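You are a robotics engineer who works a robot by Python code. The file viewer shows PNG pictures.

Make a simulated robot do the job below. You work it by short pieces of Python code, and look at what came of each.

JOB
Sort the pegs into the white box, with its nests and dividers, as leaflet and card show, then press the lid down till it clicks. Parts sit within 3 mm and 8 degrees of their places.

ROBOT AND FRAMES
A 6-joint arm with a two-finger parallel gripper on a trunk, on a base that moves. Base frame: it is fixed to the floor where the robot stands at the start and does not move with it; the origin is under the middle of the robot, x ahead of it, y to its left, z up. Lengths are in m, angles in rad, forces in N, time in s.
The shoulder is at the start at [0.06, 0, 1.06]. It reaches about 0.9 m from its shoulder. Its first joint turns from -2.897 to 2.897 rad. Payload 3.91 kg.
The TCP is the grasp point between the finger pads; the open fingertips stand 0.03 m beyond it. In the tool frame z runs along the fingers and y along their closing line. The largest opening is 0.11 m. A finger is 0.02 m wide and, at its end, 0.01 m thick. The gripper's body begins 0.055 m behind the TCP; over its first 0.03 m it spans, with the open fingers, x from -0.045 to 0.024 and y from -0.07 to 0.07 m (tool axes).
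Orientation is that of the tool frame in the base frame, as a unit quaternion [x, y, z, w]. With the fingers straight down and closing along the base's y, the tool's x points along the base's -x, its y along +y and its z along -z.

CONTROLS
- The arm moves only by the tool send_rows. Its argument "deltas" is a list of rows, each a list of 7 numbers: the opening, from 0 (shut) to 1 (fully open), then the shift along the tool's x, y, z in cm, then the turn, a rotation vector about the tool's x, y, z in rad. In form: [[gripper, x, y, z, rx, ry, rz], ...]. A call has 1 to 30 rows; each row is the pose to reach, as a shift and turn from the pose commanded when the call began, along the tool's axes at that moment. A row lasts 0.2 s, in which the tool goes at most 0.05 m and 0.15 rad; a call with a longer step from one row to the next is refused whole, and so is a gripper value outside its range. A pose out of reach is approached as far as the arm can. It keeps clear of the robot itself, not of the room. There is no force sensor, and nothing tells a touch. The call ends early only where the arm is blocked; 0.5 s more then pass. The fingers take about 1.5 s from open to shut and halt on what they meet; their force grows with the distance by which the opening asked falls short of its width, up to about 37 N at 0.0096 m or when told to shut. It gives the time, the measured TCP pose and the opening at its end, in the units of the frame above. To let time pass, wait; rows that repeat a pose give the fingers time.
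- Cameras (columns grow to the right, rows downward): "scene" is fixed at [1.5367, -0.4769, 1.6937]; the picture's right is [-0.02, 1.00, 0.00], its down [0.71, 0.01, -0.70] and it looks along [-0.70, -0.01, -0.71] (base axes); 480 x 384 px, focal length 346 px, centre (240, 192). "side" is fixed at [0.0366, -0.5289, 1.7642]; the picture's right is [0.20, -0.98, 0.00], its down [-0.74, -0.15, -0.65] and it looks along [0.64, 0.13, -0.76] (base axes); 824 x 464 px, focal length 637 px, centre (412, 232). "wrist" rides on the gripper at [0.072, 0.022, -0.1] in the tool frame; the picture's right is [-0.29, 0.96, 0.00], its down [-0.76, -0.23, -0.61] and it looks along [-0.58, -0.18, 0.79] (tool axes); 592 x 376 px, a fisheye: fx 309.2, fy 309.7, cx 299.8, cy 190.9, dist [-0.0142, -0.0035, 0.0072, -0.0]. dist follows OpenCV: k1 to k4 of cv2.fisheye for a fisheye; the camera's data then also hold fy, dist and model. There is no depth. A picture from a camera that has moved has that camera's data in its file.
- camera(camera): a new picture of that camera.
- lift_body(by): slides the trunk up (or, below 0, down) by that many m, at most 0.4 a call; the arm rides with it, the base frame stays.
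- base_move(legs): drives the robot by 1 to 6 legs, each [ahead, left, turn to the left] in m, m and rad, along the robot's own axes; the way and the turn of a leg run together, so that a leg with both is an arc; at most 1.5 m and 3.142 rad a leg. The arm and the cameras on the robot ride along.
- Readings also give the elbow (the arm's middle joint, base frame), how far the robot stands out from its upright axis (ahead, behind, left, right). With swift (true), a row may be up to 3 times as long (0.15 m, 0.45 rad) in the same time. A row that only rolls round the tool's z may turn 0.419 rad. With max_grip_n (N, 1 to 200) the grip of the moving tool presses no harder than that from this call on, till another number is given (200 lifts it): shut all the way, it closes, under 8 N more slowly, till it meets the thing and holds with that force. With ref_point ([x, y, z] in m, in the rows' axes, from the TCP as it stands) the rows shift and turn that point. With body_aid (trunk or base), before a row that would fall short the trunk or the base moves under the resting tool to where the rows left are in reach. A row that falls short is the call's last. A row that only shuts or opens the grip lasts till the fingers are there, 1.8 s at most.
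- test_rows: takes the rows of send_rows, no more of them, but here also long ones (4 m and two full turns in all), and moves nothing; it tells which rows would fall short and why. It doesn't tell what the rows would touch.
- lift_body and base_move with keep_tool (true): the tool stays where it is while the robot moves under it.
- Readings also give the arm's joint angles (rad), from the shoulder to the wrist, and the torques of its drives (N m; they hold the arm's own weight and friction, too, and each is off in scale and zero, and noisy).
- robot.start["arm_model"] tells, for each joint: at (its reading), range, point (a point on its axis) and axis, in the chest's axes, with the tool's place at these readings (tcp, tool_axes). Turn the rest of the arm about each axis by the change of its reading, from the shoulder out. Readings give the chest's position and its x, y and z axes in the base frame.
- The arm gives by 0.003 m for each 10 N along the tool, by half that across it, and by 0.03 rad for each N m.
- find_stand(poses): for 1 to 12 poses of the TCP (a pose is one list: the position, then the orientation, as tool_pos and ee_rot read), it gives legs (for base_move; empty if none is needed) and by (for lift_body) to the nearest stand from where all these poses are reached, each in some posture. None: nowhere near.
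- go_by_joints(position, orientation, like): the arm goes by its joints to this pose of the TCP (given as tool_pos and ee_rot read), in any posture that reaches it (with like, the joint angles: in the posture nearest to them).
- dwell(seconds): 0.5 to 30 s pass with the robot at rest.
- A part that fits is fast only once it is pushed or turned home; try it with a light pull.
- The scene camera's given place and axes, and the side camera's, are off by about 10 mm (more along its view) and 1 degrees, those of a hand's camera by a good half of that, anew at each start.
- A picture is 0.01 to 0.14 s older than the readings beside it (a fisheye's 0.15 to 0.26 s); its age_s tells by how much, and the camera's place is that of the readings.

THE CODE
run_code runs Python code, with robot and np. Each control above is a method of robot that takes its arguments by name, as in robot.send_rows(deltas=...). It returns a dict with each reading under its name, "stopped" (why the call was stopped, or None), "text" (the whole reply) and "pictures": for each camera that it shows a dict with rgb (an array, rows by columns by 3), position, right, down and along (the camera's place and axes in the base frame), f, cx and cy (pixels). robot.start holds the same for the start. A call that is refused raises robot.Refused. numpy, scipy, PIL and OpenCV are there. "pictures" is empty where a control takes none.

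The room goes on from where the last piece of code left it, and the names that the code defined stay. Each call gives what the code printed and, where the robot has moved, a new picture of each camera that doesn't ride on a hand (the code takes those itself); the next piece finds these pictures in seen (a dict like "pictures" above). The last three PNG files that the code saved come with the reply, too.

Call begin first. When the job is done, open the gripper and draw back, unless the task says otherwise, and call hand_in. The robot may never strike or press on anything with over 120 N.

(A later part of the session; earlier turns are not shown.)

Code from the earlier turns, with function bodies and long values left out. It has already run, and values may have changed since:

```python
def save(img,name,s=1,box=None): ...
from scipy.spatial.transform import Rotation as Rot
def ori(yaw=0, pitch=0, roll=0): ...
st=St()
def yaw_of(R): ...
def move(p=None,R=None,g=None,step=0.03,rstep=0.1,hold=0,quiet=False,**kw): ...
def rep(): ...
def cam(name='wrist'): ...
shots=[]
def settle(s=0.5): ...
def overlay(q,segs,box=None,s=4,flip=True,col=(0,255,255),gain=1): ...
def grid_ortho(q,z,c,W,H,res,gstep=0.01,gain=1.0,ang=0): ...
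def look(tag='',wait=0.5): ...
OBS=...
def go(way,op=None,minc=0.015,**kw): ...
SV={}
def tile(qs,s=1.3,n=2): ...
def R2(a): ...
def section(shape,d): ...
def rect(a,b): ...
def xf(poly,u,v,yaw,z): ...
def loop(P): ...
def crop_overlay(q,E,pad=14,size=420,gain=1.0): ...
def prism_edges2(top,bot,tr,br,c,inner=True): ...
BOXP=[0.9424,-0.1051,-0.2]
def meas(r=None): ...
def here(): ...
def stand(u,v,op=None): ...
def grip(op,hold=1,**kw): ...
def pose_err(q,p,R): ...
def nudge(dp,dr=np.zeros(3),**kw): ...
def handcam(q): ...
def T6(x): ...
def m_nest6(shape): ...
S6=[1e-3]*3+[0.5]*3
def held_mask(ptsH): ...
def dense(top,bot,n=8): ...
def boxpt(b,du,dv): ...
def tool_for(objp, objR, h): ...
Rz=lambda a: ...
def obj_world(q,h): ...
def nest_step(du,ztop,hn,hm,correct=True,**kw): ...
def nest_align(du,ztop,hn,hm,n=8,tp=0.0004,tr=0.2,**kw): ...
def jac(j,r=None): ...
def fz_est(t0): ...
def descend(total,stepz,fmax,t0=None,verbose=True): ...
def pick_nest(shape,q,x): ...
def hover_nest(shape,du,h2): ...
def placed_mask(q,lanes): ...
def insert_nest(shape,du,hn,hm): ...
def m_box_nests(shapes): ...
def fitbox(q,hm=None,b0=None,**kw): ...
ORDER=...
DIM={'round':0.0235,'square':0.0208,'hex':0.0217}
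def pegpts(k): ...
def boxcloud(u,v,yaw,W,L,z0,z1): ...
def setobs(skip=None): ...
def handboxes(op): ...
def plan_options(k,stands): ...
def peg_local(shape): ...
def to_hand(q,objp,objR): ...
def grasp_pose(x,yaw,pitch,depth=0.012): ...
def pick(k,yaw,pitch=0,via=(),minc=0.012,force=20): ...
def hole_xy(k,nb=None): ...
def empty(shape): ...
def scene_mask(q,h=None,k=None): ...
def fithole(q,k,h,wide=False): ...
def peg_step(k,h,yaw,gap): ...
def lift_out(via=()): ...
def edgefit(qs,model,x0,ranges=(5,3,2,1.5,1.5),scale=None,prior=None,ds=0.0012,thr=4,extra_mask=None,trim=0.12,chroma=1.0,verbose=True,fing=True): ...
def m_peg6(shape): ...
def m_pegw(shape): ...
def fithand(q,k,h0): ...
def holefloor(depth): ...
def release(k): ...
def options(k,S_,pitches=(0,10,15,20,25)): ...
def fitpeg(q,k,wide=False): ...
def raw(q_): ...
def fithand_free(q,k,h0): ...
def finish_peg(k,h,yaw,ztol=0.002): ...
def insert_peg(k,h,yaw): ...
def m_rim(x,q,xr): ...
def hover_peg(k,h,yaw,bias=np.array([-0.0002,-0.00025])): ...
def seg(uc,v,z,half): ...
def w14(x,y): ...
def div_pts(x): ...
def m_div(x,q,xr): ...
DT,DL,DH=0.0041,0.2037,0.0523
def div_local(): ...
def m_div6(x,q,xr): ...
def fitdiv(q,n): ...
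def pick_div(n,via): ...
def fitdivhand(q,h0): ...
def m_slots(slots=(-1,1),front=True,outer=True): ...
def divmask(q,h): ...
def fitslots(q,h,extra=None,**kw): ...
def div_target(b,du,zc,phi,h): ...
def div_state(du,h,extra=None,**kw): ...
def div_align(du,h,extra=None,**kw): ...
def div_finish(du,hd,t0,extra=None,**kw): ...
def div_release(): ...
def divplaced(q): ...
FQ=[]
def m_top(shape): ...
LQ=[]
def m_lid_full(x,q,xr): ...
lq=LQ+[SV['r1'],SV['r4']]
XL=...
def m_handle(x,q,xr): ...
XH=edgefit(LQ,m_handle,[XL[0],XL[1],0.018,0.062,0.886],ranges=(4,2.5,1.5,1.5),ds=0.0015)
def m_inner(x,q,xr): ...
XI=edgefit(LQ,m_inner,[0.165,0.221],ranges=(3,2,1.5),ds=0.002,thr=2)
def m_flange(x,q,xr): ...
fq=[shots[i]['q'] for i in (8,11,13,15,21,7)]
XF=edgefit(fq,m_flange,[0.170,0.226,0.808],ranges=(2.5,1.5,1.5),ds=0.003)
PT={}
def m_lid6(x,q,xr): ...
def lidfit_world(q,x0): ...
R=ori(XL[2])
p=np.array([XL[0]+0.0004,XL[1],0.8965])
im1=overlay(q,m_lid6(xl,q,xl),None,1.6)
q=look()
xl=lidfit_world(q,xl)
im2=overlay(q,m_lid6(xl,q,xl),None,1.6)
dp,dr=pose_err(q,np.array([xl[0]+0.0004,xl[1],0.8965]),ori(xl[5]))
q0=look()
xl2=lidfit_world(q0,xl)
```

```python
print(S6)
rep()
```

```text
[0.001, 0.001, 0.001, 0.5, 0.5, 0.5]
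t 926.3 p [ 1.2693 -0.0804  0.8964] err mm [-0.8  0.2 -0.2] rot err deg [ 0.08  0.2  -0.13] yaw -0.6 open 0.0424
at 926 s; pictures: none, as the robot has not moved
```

```python
t_open=st.r['joint torques']
print(grip(0.0,hold=3,max_grip_n=200)); settle(0.5); rep()
q1=look()
xl3=lidfit_world(q1,xl2)
t_c=st.r['joint torques']
for dz in [0.002,0.003,0.005,0.01]:
    move(st.p+[0,0,dz],quiet=True,step=0.003); settle(0.5)
    print(meas()[0], 'F', fz_est(t_c), st.r['opening'])
q2=look()
h0=to_hand(q1,xl3[:3],Rot.from_rotvec(np.radians(xl3[3:6])).as_matrix()); print('h0',h0)
hl=edgefit([handcam(q2)],m_lid6,h0,scale=S6,ranges=(4,3,2,1.5),prior=[0.005,0.005,0.003,2,2,2],ds=0.002)
save(np.vstack([overlay(q1,m_lid6(xl3,q1,xl3),s=2),overlay(handcam(q2),m_lid6(hl,handcam(q2),hl),s=2)]),'a.png')
```

```text
0.0215
t 927.9 p [ 1.2694 -0.0805  0.8974] err mm [-0.8  0.1  0.8] rot err deg [ 0.01  0.2  -0.13] yaw -0.6 open 0.0215
fit [ 1.2683 -0.0803  0.8597  0.0435 -0.0072 -0.2653] n 147 med 0.20 inl 0.96
[ 1.2697 -0.0803  0.8979] F -4.9608403144528035 0.0215
[ 1.2697 -0.0805  0.901 ] F -4.0244637873877105 0.0215
[ 1.2693 -0.0812  0.9064] F -3.505865503860404 0.0215
[ 1.2683 -0.081   0.9157] F -3.3927462534502544 0.0215
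h0 [-0.0004 -0.0003 -0.037   0.1038 -0.0619  0.2049]
fit [-0.0006 -0.0006 -0.0369  0.4012 -0.1839  0.2844] n 149 med 0.22 inl 0.95
at 934 s; pictures: scene, side, a.png
```

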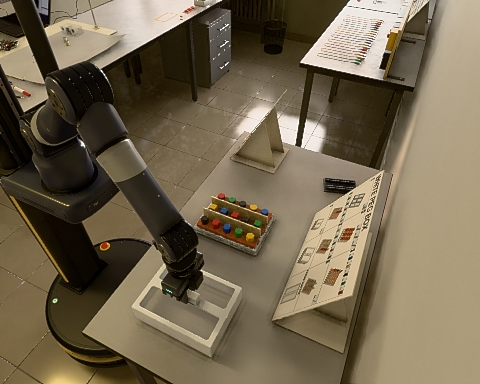

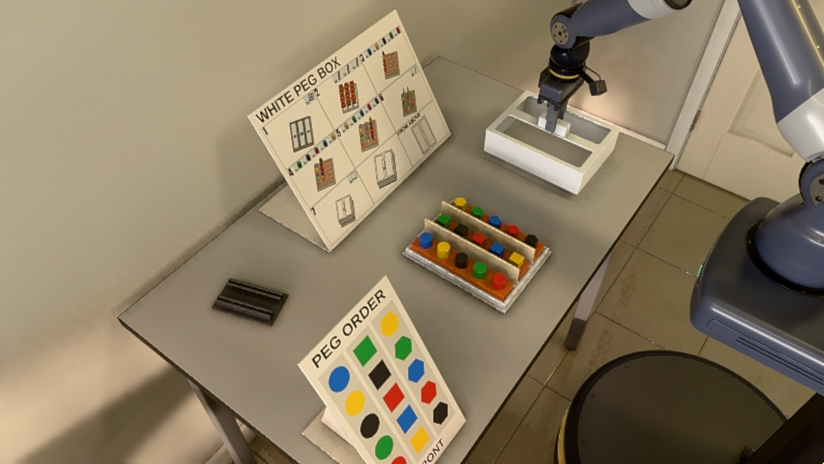

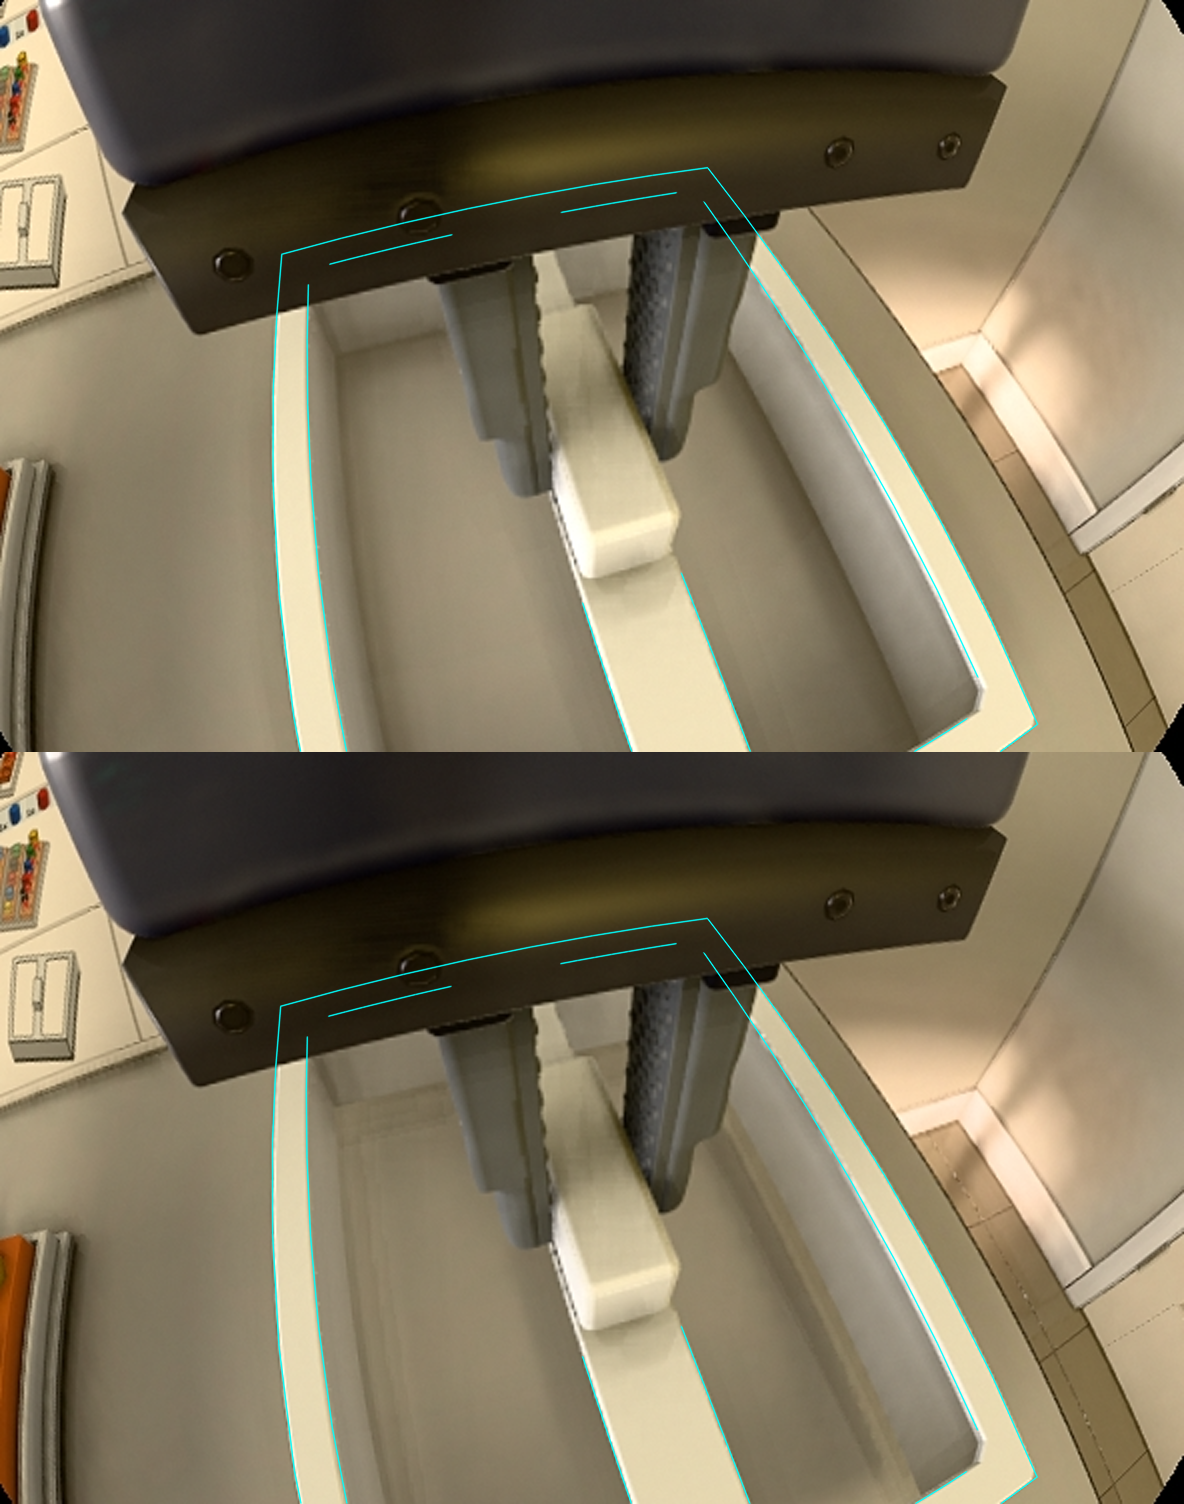

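```python
move([st.p[0],st.p[1],1.0],step=0.012)
q3=look()
hl=edgefit([handcam(q3)],m_lid6,hl,scale=S6,ranges=(4,3,2,1.5),prior=[0.005,0.005,0.003,2,2,2],ds=0.002)
hL=(hl+h0)/2
pt,Rt=tool_for([BOXP[0],BOXP[1],0.963],Rz(BOXP[2]),hL); print(pt,yaw_of(Rt))
go([(pt,Rt)],step=0.02)
q4=look()
hl4=edgefit([handcam(q4)],m_lid6,hl,scale=S6,ranges=(3,2,1.5),prior=[0.005,0.005,0.003,2,2,2],ds=0.002)
segs=[]
for k,v in PT.items():
    segs+=list(m_top(k[0])(np.array(v),q4,np.array(v)))
save(overlay(q4,segs,s=2.5),'a.png')
```

```text
t 935.9 p [ 1.2696 -0.0794  1.0007] err mm [-0.5  1.2  0.7] rot err deg [ 0.02  0.13 -0.15] yaw -0.6 open 0.0215
fit [-0.0006 -0.0006 -0.0368  0.3919 -0.1887  0.2631] n 148 med 0.28 inl 0.93
[ 0.943  -0.1045  0.9999] -0.434253277291112
clearance 0.226 ('card', 'body') min|j5| 0.95 min j3 1.31 ik err 0.0000 end j [-0.36  0.82  0.    1.34  0.    0.99  0.36]
t 940.9 p [ 0.9426 -0.1039  0.9987] err mm [-0.4  0.6 -1.1] rot err deg [-0.13  0.16 -0.17] yaw -0.6 open 0.0215
fit [-0.0007  0.0003 -0.0369  0.4703 -0.2781  0.3318] n 149 med 0.27 inl 0.77
at 941 s; pictures: scene, side, a.png
```

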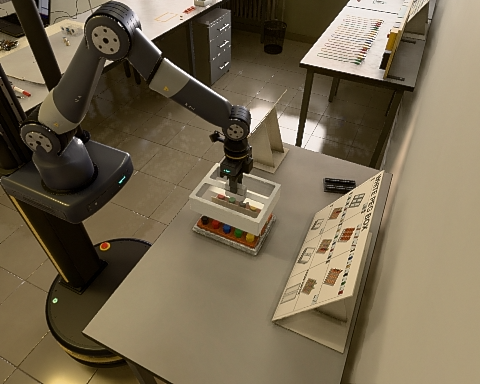

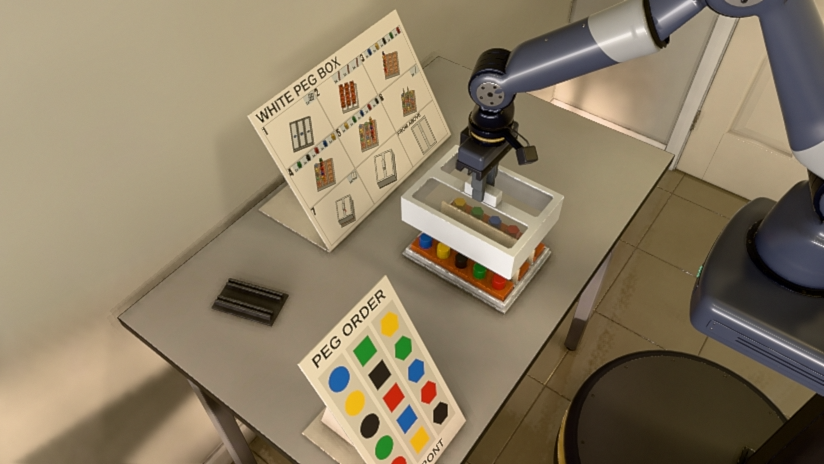

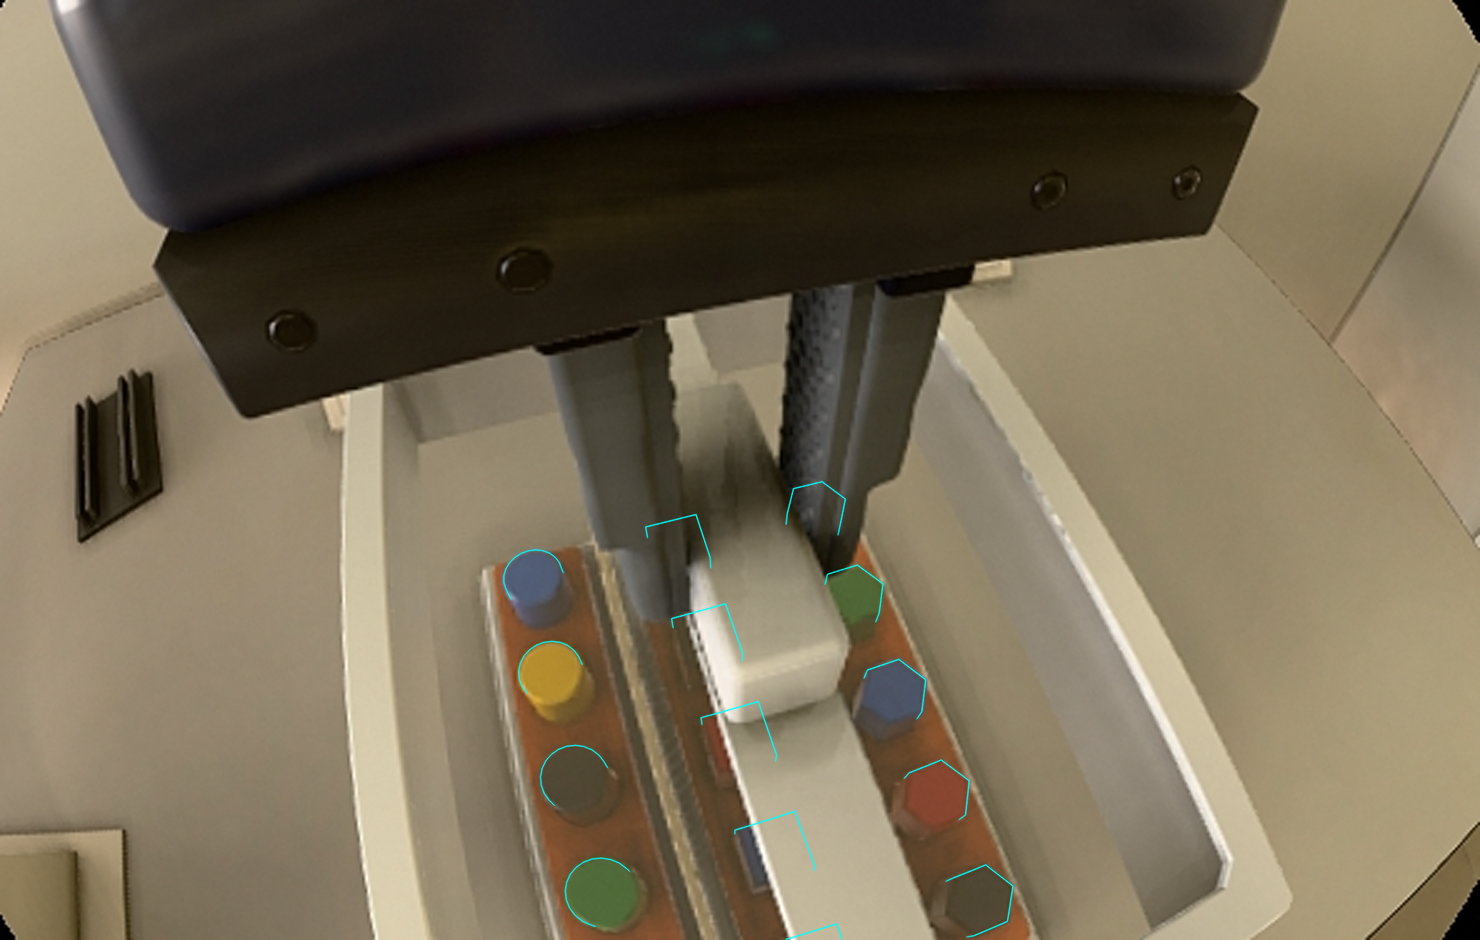

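```python
VIS=[('round','blue'),('round','yellow'),('round','black'),('round','green'),('hex','green'),('hex','blue'),('hex','red'),('hex','black')]
print(list(PT.keys()))
def m_pegs(keys):
    def m(x,q,xr):
        E=[]
        for k in keys:
            v=np.array(PT[k],float)
            def tr(y):
                d=Rz(y[2])[:2,:2]@(v[:2]-np.array(BOXP[:2]))+np.array(BOXP[:2])+y[:2]
                return np.array([d[0],d[1],v[2]+y[2],v[3]+y[3]])
            E+=list(m_top(k[0])(tr(x),q,tr(xr)))
        return np.array(E)
    return m
def lidcheck(q,keys=VIS):
    d=edgefit([q],m_pegs(keys),np.zeros(4),scale=[1e-3,1e-3,0.5,1e-3],ranges=(3,2,1.5),prior=[0.005,0.005,1,0.001],ds=0.002)
    lp,lR=obj_world(q,hL)
    bot=lp+lR@[0,0,-0.0595]
    print('lid top',lp,'bottom',bot,'rot',np.degrees(Rot.from_matrix(lR).as_rotvec()).round(2))
    print('bottom - box (FK) mm',((bot[:2]-BOXP[:2])*1000).round(2),' (visual) mm',((bot[:2]-BOXP[:2]-d[:2])*1000).round(2),'yaw err',(np.degrees(Rot.from_matrix(lR).as_rotvec())[2]-BOXP[2]-d[2]).round(2))
    return d
d=lidcheck(q4)
move(st.p+[0,0,-0.03],step=0.006)
q5=look(); d=lidcheck(q5)
hl5=edgefit([handcam(q5)],m_lid6,hl,scale=S6,ranges=(3,2,1.5),prior=[0.005,0.005,0.003,2,2,2],ds=0.002)
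save(overlay(q5,m_pegs(VIS)(d,q5,d),s=2.5),'a.png')
```

```text
[('round', 'blue'), ('round', 'yellow'), ('round', 'black'), ('round', 'green'), ('round', 'red'), ('square', 'green'), ('square', 'black'), ('square', 'red'), ('square', 'blue'), ('square', 'yellow'), ('hex', 'yellow'), ('hex', 'green'), ('hex', 'blue'), ('hex', 'red'), ('hex', 'black')]
fit [-0.0001 -0.0003  0.1481  0.0005] n 169 med 0.28 inl 0.91
lid top [ 0.942  -0.1042  0.9622] bottom [ 0.9418 -0.1043  0.9027] rot [-0.12  0.16 -0.31]
bottom - box (FK) mm [-0.57  0.77]  (visual) mm [-0.52  1.05] yaw err -0.26
t 942.6 p [ 0.9426 -0.1043  0.9692] err mm [-0.4  0.1 -0.7] rot err deg [-0.14  0.18 -0.18] yaw -0.6 open 0.0215
fit [-0.0002 -0.0002  0.0873  0.0006] n 172 med 0.32 inl 0.85
lid top [ 0.9418 -0.1049  0.9322] bottom [ 0.9416 -0.1051  0.8727] rot [-0.15  0.2  -0.35]
bottom - box (FK) mm [-0.83  0.03]  (visual) mm [-0.59  0.25] yaw err -0.23
fit [-0.0005  0.     -0.0362  0.18    0.2994  0.1152] n 139 med 0.27 inl 0.65
at 943 s; pictures: scene, side, a.png
```

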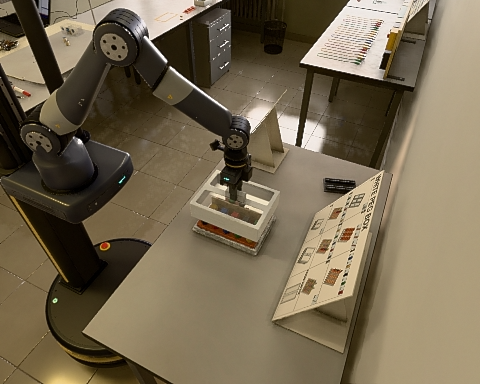

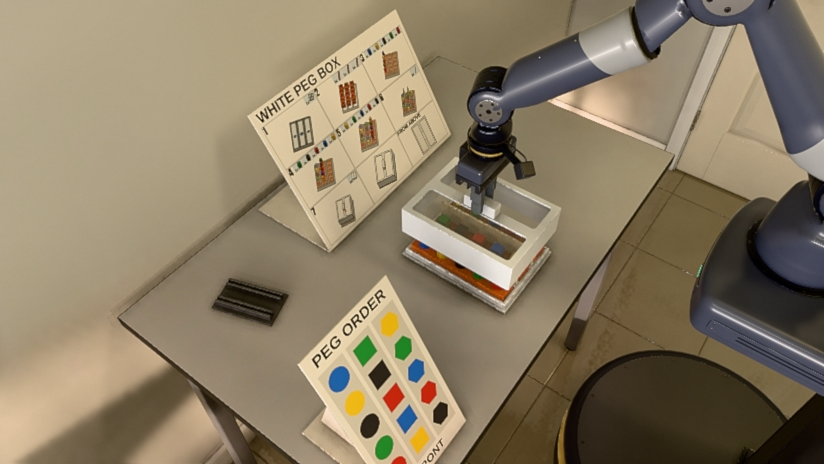

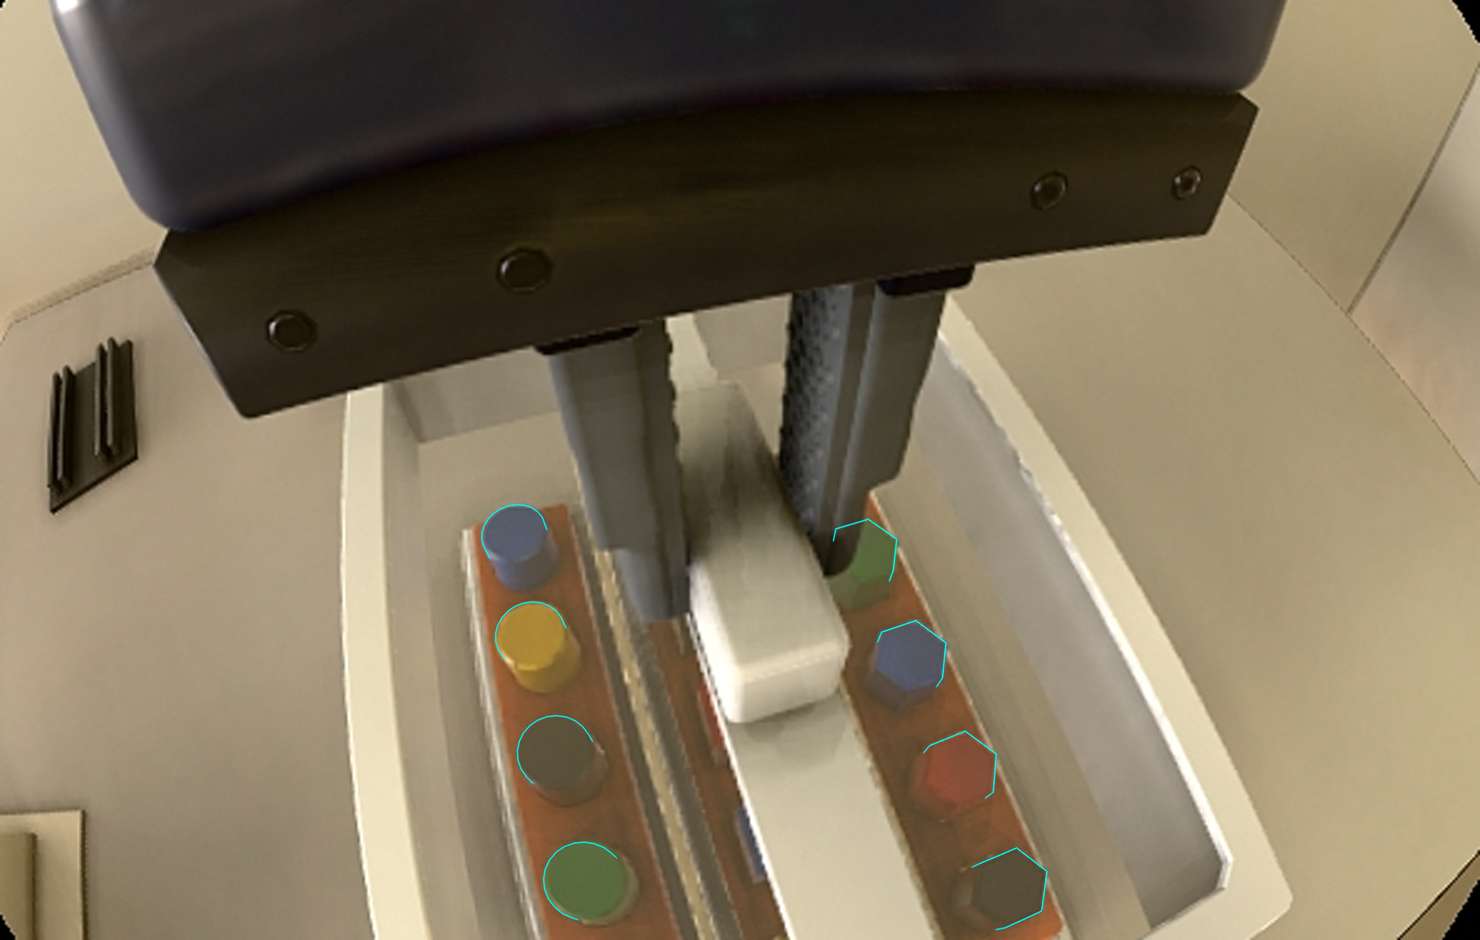

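```python
nudge([0.0005,0,-0.003],np.radians([0.08,-0.12,0.15]),step=0.002)
settle(0.5);t0L=st.r['joint torques']
f,dn=descend(0.030,0.003,6,t0L)
q6=look(); d=lidcheck(q6)
save(overlay(q6,m_pegs(VIS)(d,q6,d),s=2.5),'a.png')
```

```text
z 0.9630 lag -0.9 mm  F -0.4 [0.24, -30.55, -0.92, -8.98, 0.15, 0.2, 0.03]
   z 0.9604 lag -0.5 mm  F 0.8 [0.69, -29.74, -0.78, -9.0, 0.25, 0.01, 0.0]
   z 0.9571 lag -0.8 mm  F 1.3 [0.01, -29.4, -0.96, -9.12, 0.18, 0.03, 0.03]
   z 0.9534 lag -1.5 mm  F 1.2 [0.11, -29.68, -0.82, -8.72, 0.16, 0.07, 0.06]
   z 0.9510 lag -0.8 mm  F 0.5 [0.26, -30.09, -0.91, -8.71, 0.17, -0.01, 0.04]
   z 0.9483 lag -0.6 mm  F 0.3 [0.14, -30.18, -0.91, -8.77, 0.19, 0.0, 0.05]
   z 0.9455 lag -0.4 mm  F 1.6 [-0.34, -29.3, -0.78, -8.89, 0.17, 0.11, 0.06]
   z 0.9420 lag -0.9 mm  F 1.1 [-0.02, -29.73, -0.93, -8.72, 0.14, 0.06, 0.06]
   z 0.9398 lag -0.1 mm  F 0.6 [0.23, -30.16, -0.86, -8.47, 0.19, -0.03, 0.03]
   z 0.9363 lag -0.6 mm  F 0.2 [0.58, -30.28, -0.81, -8.65, 0.2, 0.01, 0.0]
fit [-0.0002  0.     -0.0197  0.0003] n 167 med 0.33 inl 0.81
lid top [ 0.942  -0.1044  0.8997] bottom [ 0.9422 -0.1045  0.8402] rot [-0.09 -0.18 -0.01]
bottom - box (FK) mm [-0.19  0.59]  (visual) mm [0.05 0.58] yaw err 0.21
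at 953 s; pictures: scene, side, a.png
```

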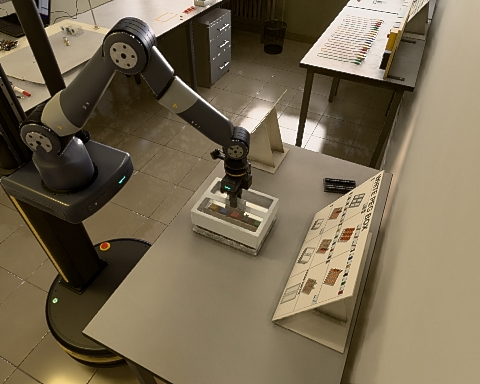

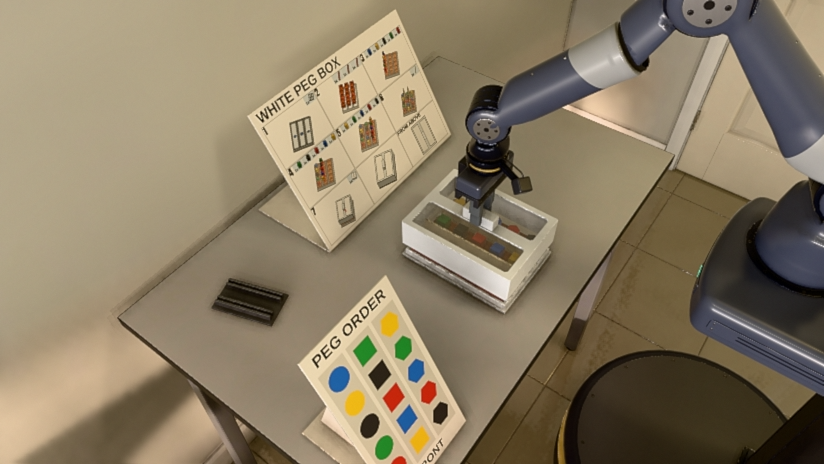

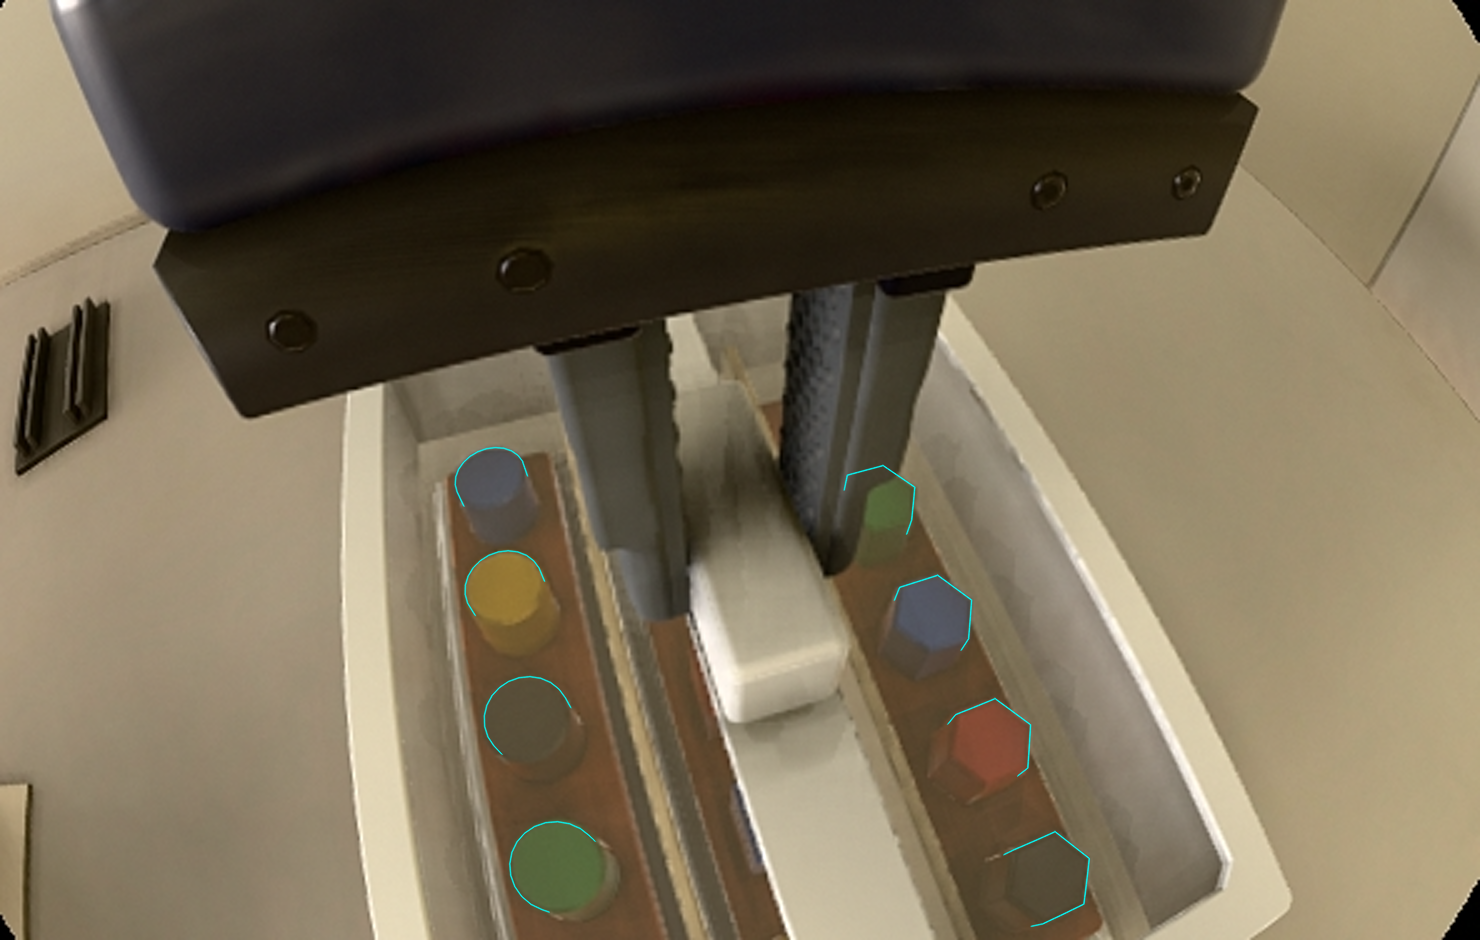

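```python
nudge([0,-0.0003,-0.002],np.radians([0.03,0.06,-0.08]),step=0.002)
f,dn=descend(0.014,0.002,6,t0L)
q7=look(); d=lidcheck(q7)
save(overlay(q7,m_pegs(VIS)(d,q7,d),s=2.5),'a.png')
s=cam('side'); save(s['rgb'],'b.png',5,(385,165,575,325))
```

```text
z 0.9320 lag -0.9 mm  F 1.2 [0.88, -29.75, -0.81, -8.56, 0.16, 0.18, -0.01]
   z 0.9298 lag -1.1 mm  F -0.6 [-0.19, -31.04, -0.82, -8.06, 0.17, -0.07, 0.06]
   z 0.9277 lag -1.2 mm  F 0.5 [0.77, -30.23, -0.9, -8.45, 0.26, -0.01, 0.01]
   z 0.9261 lag -0.8 mm  F 0.6 [0.16, -30.22, -0.96, -8.23, 0.2, -0.01, 0.03]
   z 0.9247 lag -0.2 mm  F -0.1 [-0.12, -30.55, -0.86, -8.53, 0.14, 0.0, 0.05]
   z 0.9221 lag -0.8 mm  F -0.1 [0.48, -30.6, -0.84, -8.34, 0.16, -0.01, 0.04]
   z 0.9197 lag -1.2 mm  F 0.2 [0.1, -30.5, -0.97, -8.26, 0.18, 0.0, 0.04]
fit [-0.0001 -0.0004 -0.0706 -0.0006] n 173 med 0.29 inl 0.83
lid top [ 0.9417 -0.105   0.8828] bottom [ 0.9419 -0.1051  0.8233] rot [-0.13 -0.19  0.03]
bottom - box (FK) mm [-0.49 -0.04]  (visual) mm [-0.35  0.39] yaw err 0.3
at 957 s; pictures: scene, side, a.png, b.png
```

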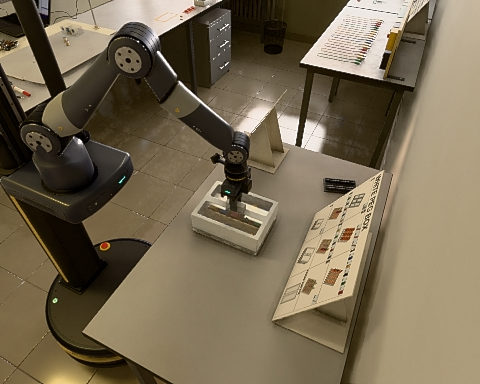

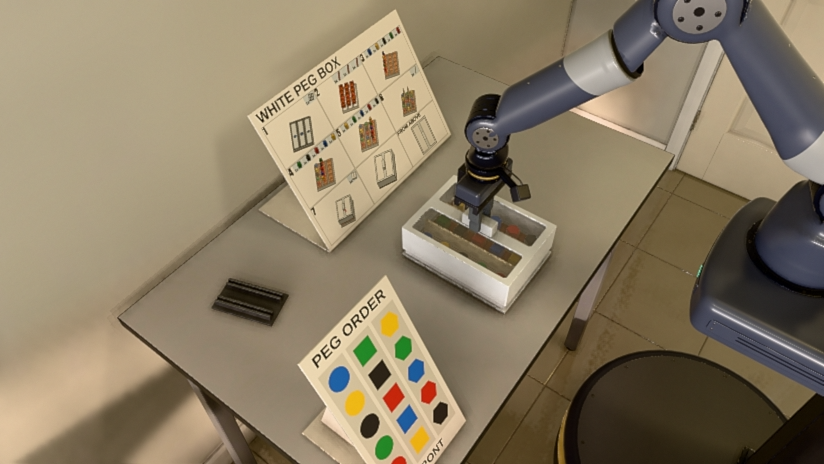

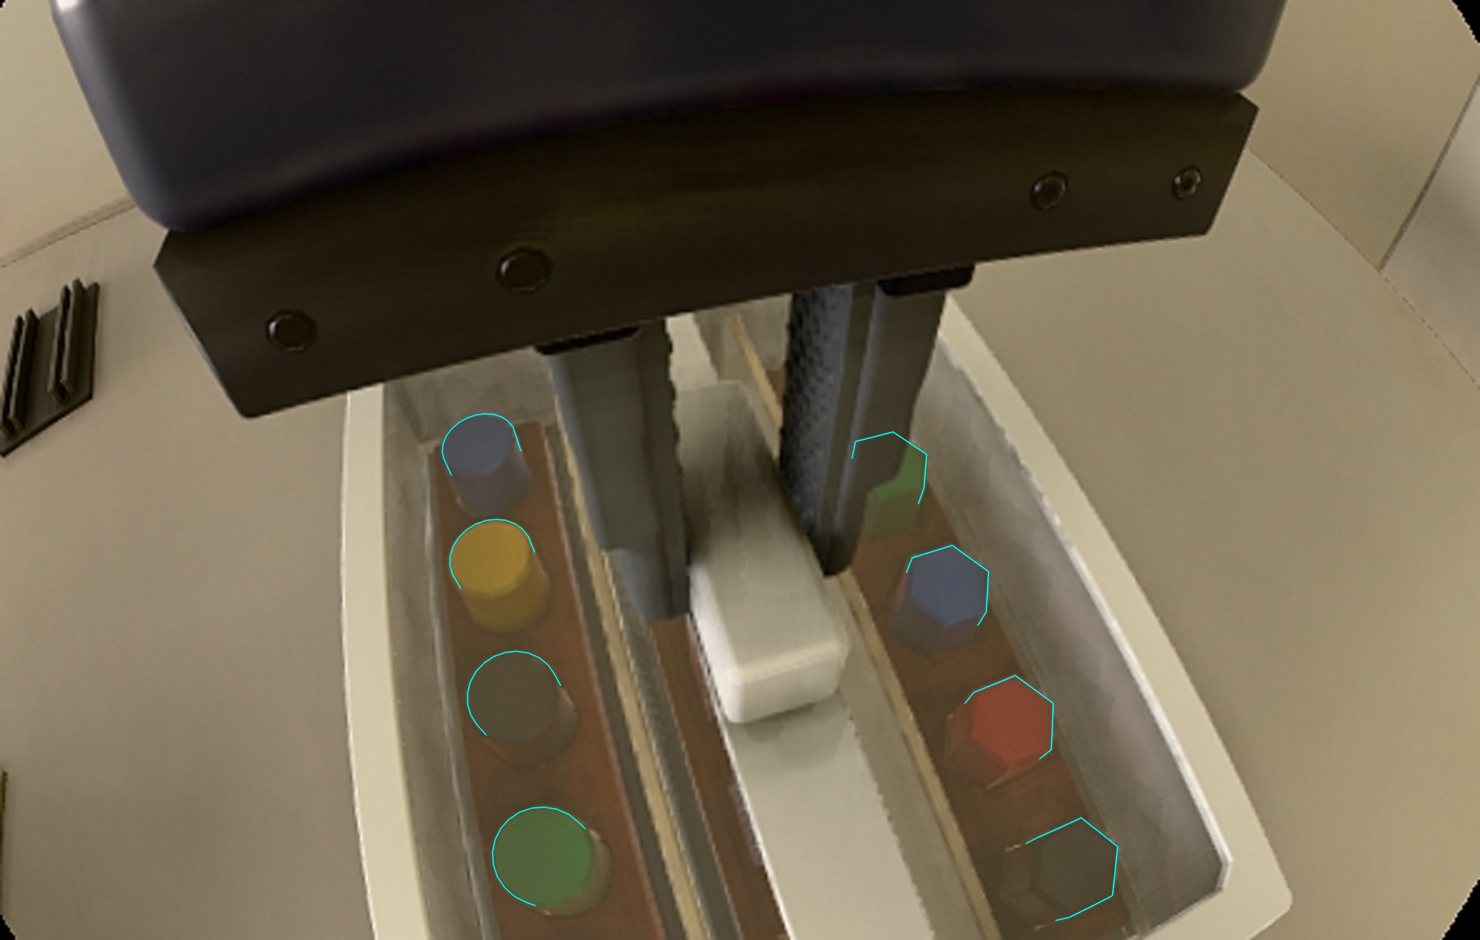

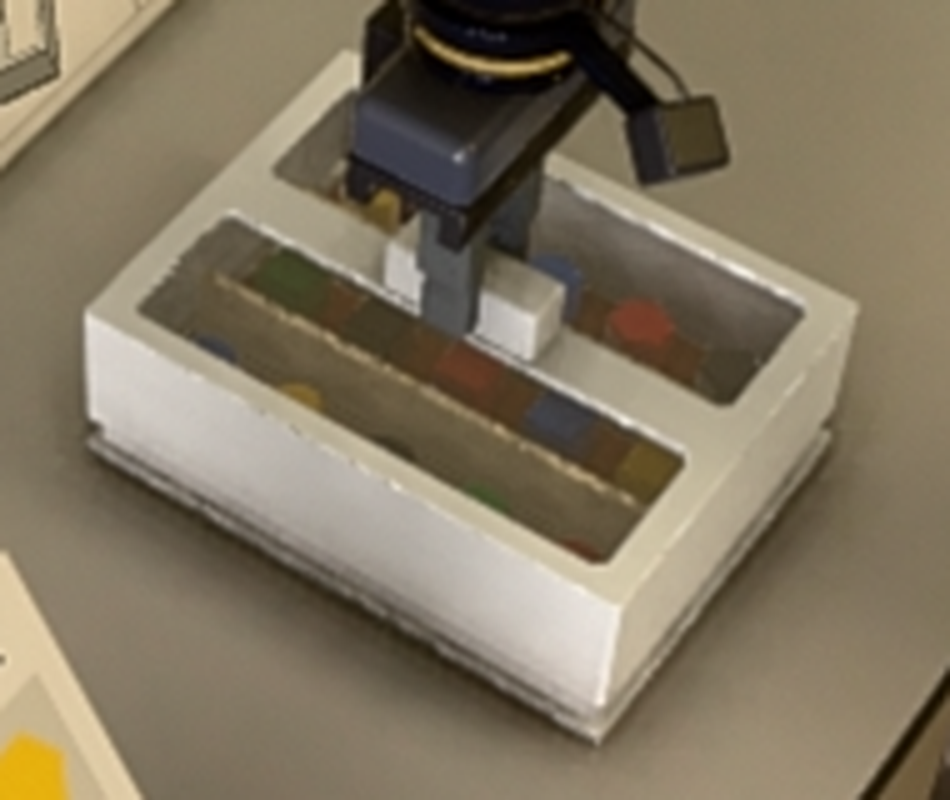

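```python
nudge([0.0002,0,-0.0005],np.radians([0.03,0.05,-0.1]),step=0.002); rep()
f,dn=descend(0.018,0.001,6,t0L)
q8=look(); d=lidcheck(q8); rep()
save(overlay(q8,m_pegs(VIS)(d,q8,d),s=2.5),'a.png')
s=cam('side'); save(s['rgb'],'b.png',5,(385,165,575,325))
```

```text
t 957.9 p [ 0.9425 -0.1052  0.9193] err mm [-1.2 -0.4 -1.1] rot err deg [-0.23 -0.19  0.26] yaw -0.2 open 0.0215
   z 0.9196 lag 0.2 mm  F 0.6 [0.69, -30.22, -0.91, -8.33, 0.23, 0.05, 0.0]
   z 0.9169 lag -1.5 mm  F -0.0 [0.14, -30.63, -0.89, -8.23, 0.17, -0.02, 0.03]
   z 0.9173 lag -0.1 mm  F 1.4 [1.24, -29.69, -0.98, -8.45, 0.15, 0.13, 0.01]
   z 0.9159 lag -0.5 mm  F 0.5 [-0.04, -30.25, -0.85, -8.33, 0.15, 0.0, 0.06]
   z 0.9140 lag -1.4 mm  F 0.6 [0.44, -30.16, -0.81, -8.45, 0.12, 0.15, 0.06]
   z 0.9135 lag -0.9 mm  F -0.4 [1.09, -30.59, -0.72, -8.84, 0.16, -0.05, -0.02]
   z 0.9124 lag -1.0 mm  F 0.9 [0.68, -30.02, -0.78, -8.28, 0.17, 0.19, -0.01]
   z 0.9120 lag -0.4 mm  F -0.2 [0.87, -30.54, -0.83, -8.62, 0.13, -0.13, 0.01]
   z 0.9107 lag -0.7 mm  F 0.1 [0.19, -30.44, -0.87, -8.42, 0.15, -0.06, 0.05]
   z 0.9101 lag -0.3 mm  F -0.1 [1.05, -30.53, -0.85, -8.53, 0.12, -0.22, 0.01]
   z 0.9085 lag -0.9 mm  F -0.2 [0.13, -30.66, -0.81, -8.31, 0.1, -0.17, 0.07]
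   z 0.9080 lag -0.4 mm  F -1.0 [0.02, -31.29, -0.82, -8.0, 0.06, -0.34, 0.08]
   z 0.9079 lag 0.5 mm  F -1.2 [0.45, -31.33, -0.83, -8.26, 0.2, -0.1, 0.05]
   z 0.9063 lag -0.1 mm  F -0.5 [1.06, -30.65, -0.94, -8.86, 0.19, -0.06, 0.02]
   z 0.9056 lag 0.2 mm  F 0.4 [0.08, -30.42, -0.89, -8.14, 0.11, -0.15, 0.03]
   z 0.9052 lag 0.8 mm  F 3.1 [1.01, -28.67, -0.94, -8.4, 0.02, -0.09, 0.06]
   z 0.9052 lag 1.8 mm  F 7.9 [1.98, -26.65, -0.91, -6.39, -0.12, -0.94, 0.06]
fit [-0.0005 -0.0001 -0.0036 -0.0006] n 162 med 0.40 inl 0.72
lid top [ 0.9416 -0.1062  0.8684] bottom [ 0.9417 -0.106   0.8089] rot [ 0.12 -0.07  0.07]
bottom - box (FK) mm [-0.71 -0.95]  (visual) mm [-0.21 -0.88] yaw err 0.27
t 966.2 p [ 0.9422 -0.1061  0.9051] err mm [-1.5 -1.3  1.7] rot err deg [ 0.   -0.07  0.3 ] yaw -0.2 open 0.0215
at 966 s; pictures: scene, side, a.png, b.png
```

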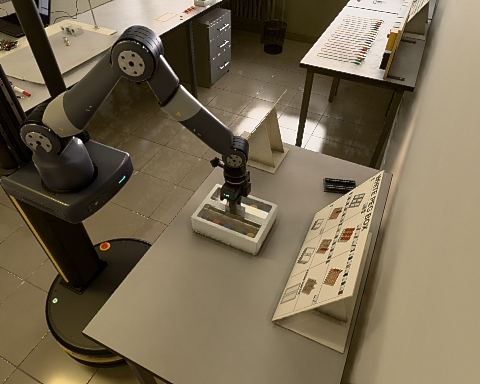

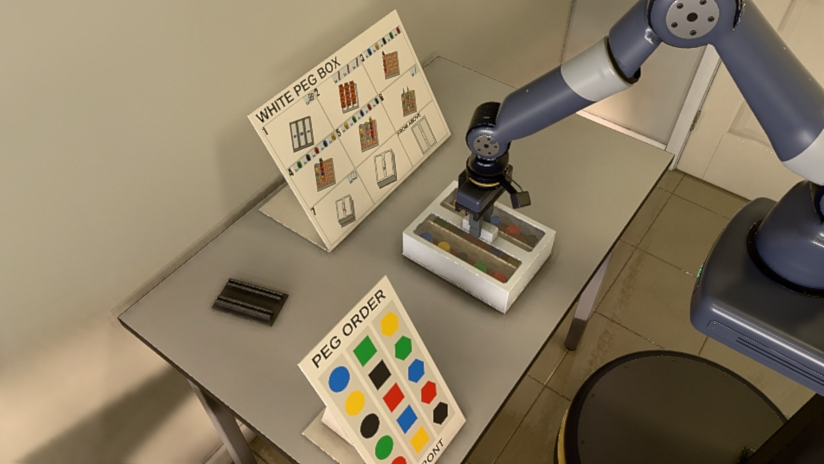

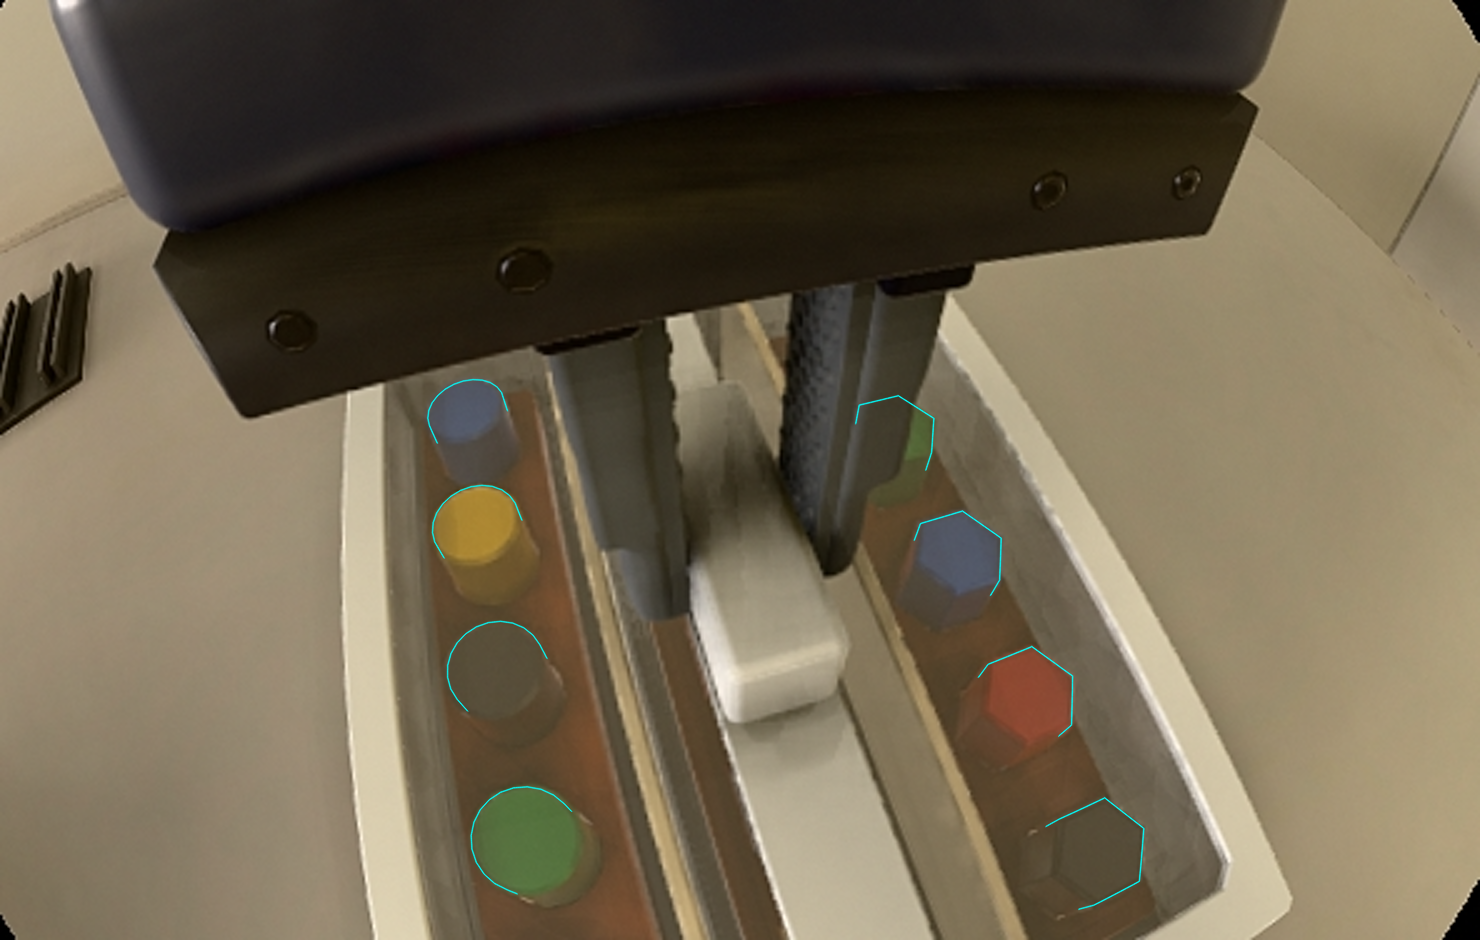

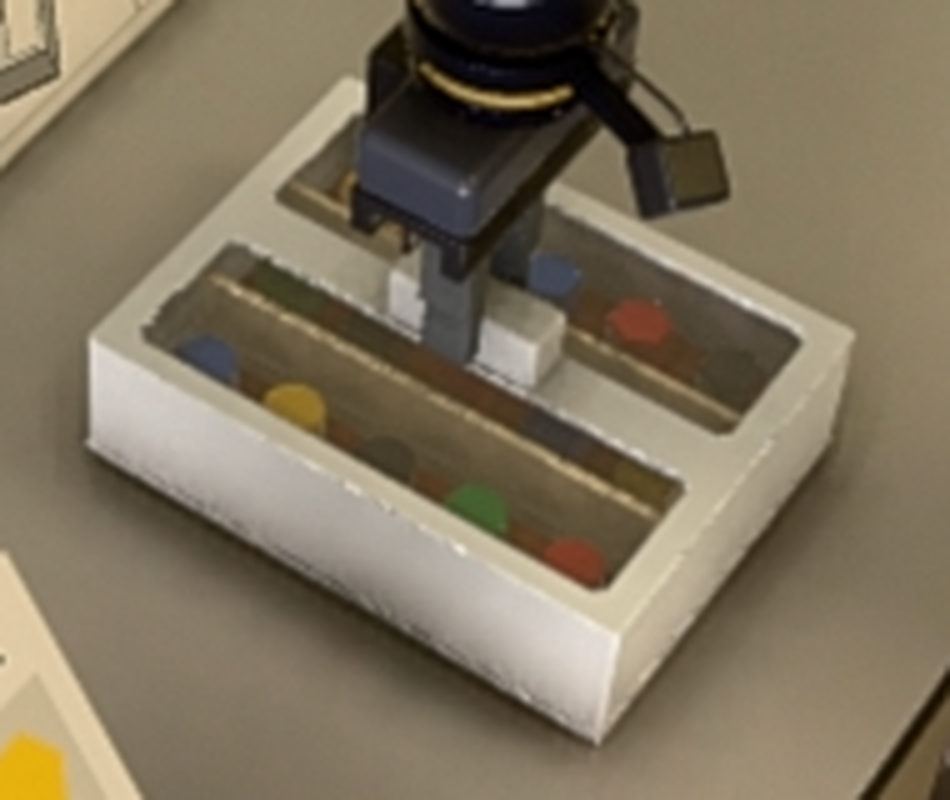

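```python
f,dn=descend(0.008,0.001,27,t0L)
q9=look(); d=lidcheck(q9); rep(); print(fz_est(t0L))
hl9=edgefit([handcam(q9)],m_lid6,hl,scale=S6,ranges=(3,2,1.5),prior=[0.005,0.005,0.003,2,2,2],ds=0.002)
print(st.r['text'])
save(overlay(q9,m_pegs(VIS)(d,q9,d),s=2.5),'a.png')
s=cam('side'); save(s['rgb'],'b.png',5,(385,165,575,325))
```

```text
z 0.9052 lag 2.8 mm  F 11.3 [1.41, -24.39, -0.85, -6.9, -0.26, -0.52, 0.2]
   z 0.9052 lag 3.8 mm  F 14.1 [1.78, -22.85, -0.79, -6.51, 0.15, -0.46, -0.08]
   z 0.9052 lag 4.8 mm  F 17.0 [1.38, -21.38, -0.81, -5.82, -0.25, -0.82, 0.18]
   z 0.9053 lag 5.9 mm  F 19.9 [1.68, -19.91, -0.84, -5.21, 0.15, -0.92, -0.07]
   z 0.9053 lag 6.9 mm  F 22.7 [1.51, -18.38, -0.87, -4.88, -0.06, -0.77, 0.05]
   z 0.9058 lag 8.4 mm  F 25.8 [1.6, -16.63, -0.85, -4.54, 0.12, -0.83, -0.03]
   z 0.9051 lag 8.7 mm  F 28.6 [1.57, -15.29, -0.84, -3.74, 0.09, -0.95, -0.02]
fit [-0.0004  0.0005  0.0693  0.0003] n 161 med 0.43 inl 0.70
lid top [ 0.9419 -0.1056  0.8691] bottom [ 0.9419 -0.1053  0.8096] rot [ 0.29 -0.03  0.06]
bottom - box (FK) mm [-0.51 -0.2 ]  (visual) mm [-0.15 -0.69] yaw err 0.19
t 968.8 p [ 0.9425 -0.1056  0.9058] err mm [-1.2 -0.8  9.4] rot err deg [ 0.18 -0.04  0.29] yaw -0.2 open 0.0215
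26.486450412003666
fit [-0.0007 -0.0002 -0.0369  0.3382 -0.4927  0.1299] n 150 med 0.28 inl 0.81
time: 968.8
tool_pos: [0.8105, -0.492, 0.9045]
ee_rot: [-0.537, 0.844, 0.0, 0.0]
opening: 0.0215
joint angles: [-0.358, 0.998, 0.0, 1.347, 0.003, 0.794, 0.36]
joint torques: [1.34, -16.71, -0.89, -3.33, -0.21, -1.46, 0.15]
elbow: [0.7949, -0.7101, 1.3704]
trunk travel left (down, up): [-0.585, 0.005]
robot x, y, heading: [0.7479, -1.0569, 1.139]
stands out: [0.592, 0.296, 0.296, 0.296]
chest position: [0.7471, -1.0548, 1.1444]
chest axes: [[0.42, 0.9075, 0.0003], [-0.9075, 0.42, -0.0006], [-0.0007, 0.0, 1.0]]
at 969 s; pictures: scene, side, a.png, b.png
```

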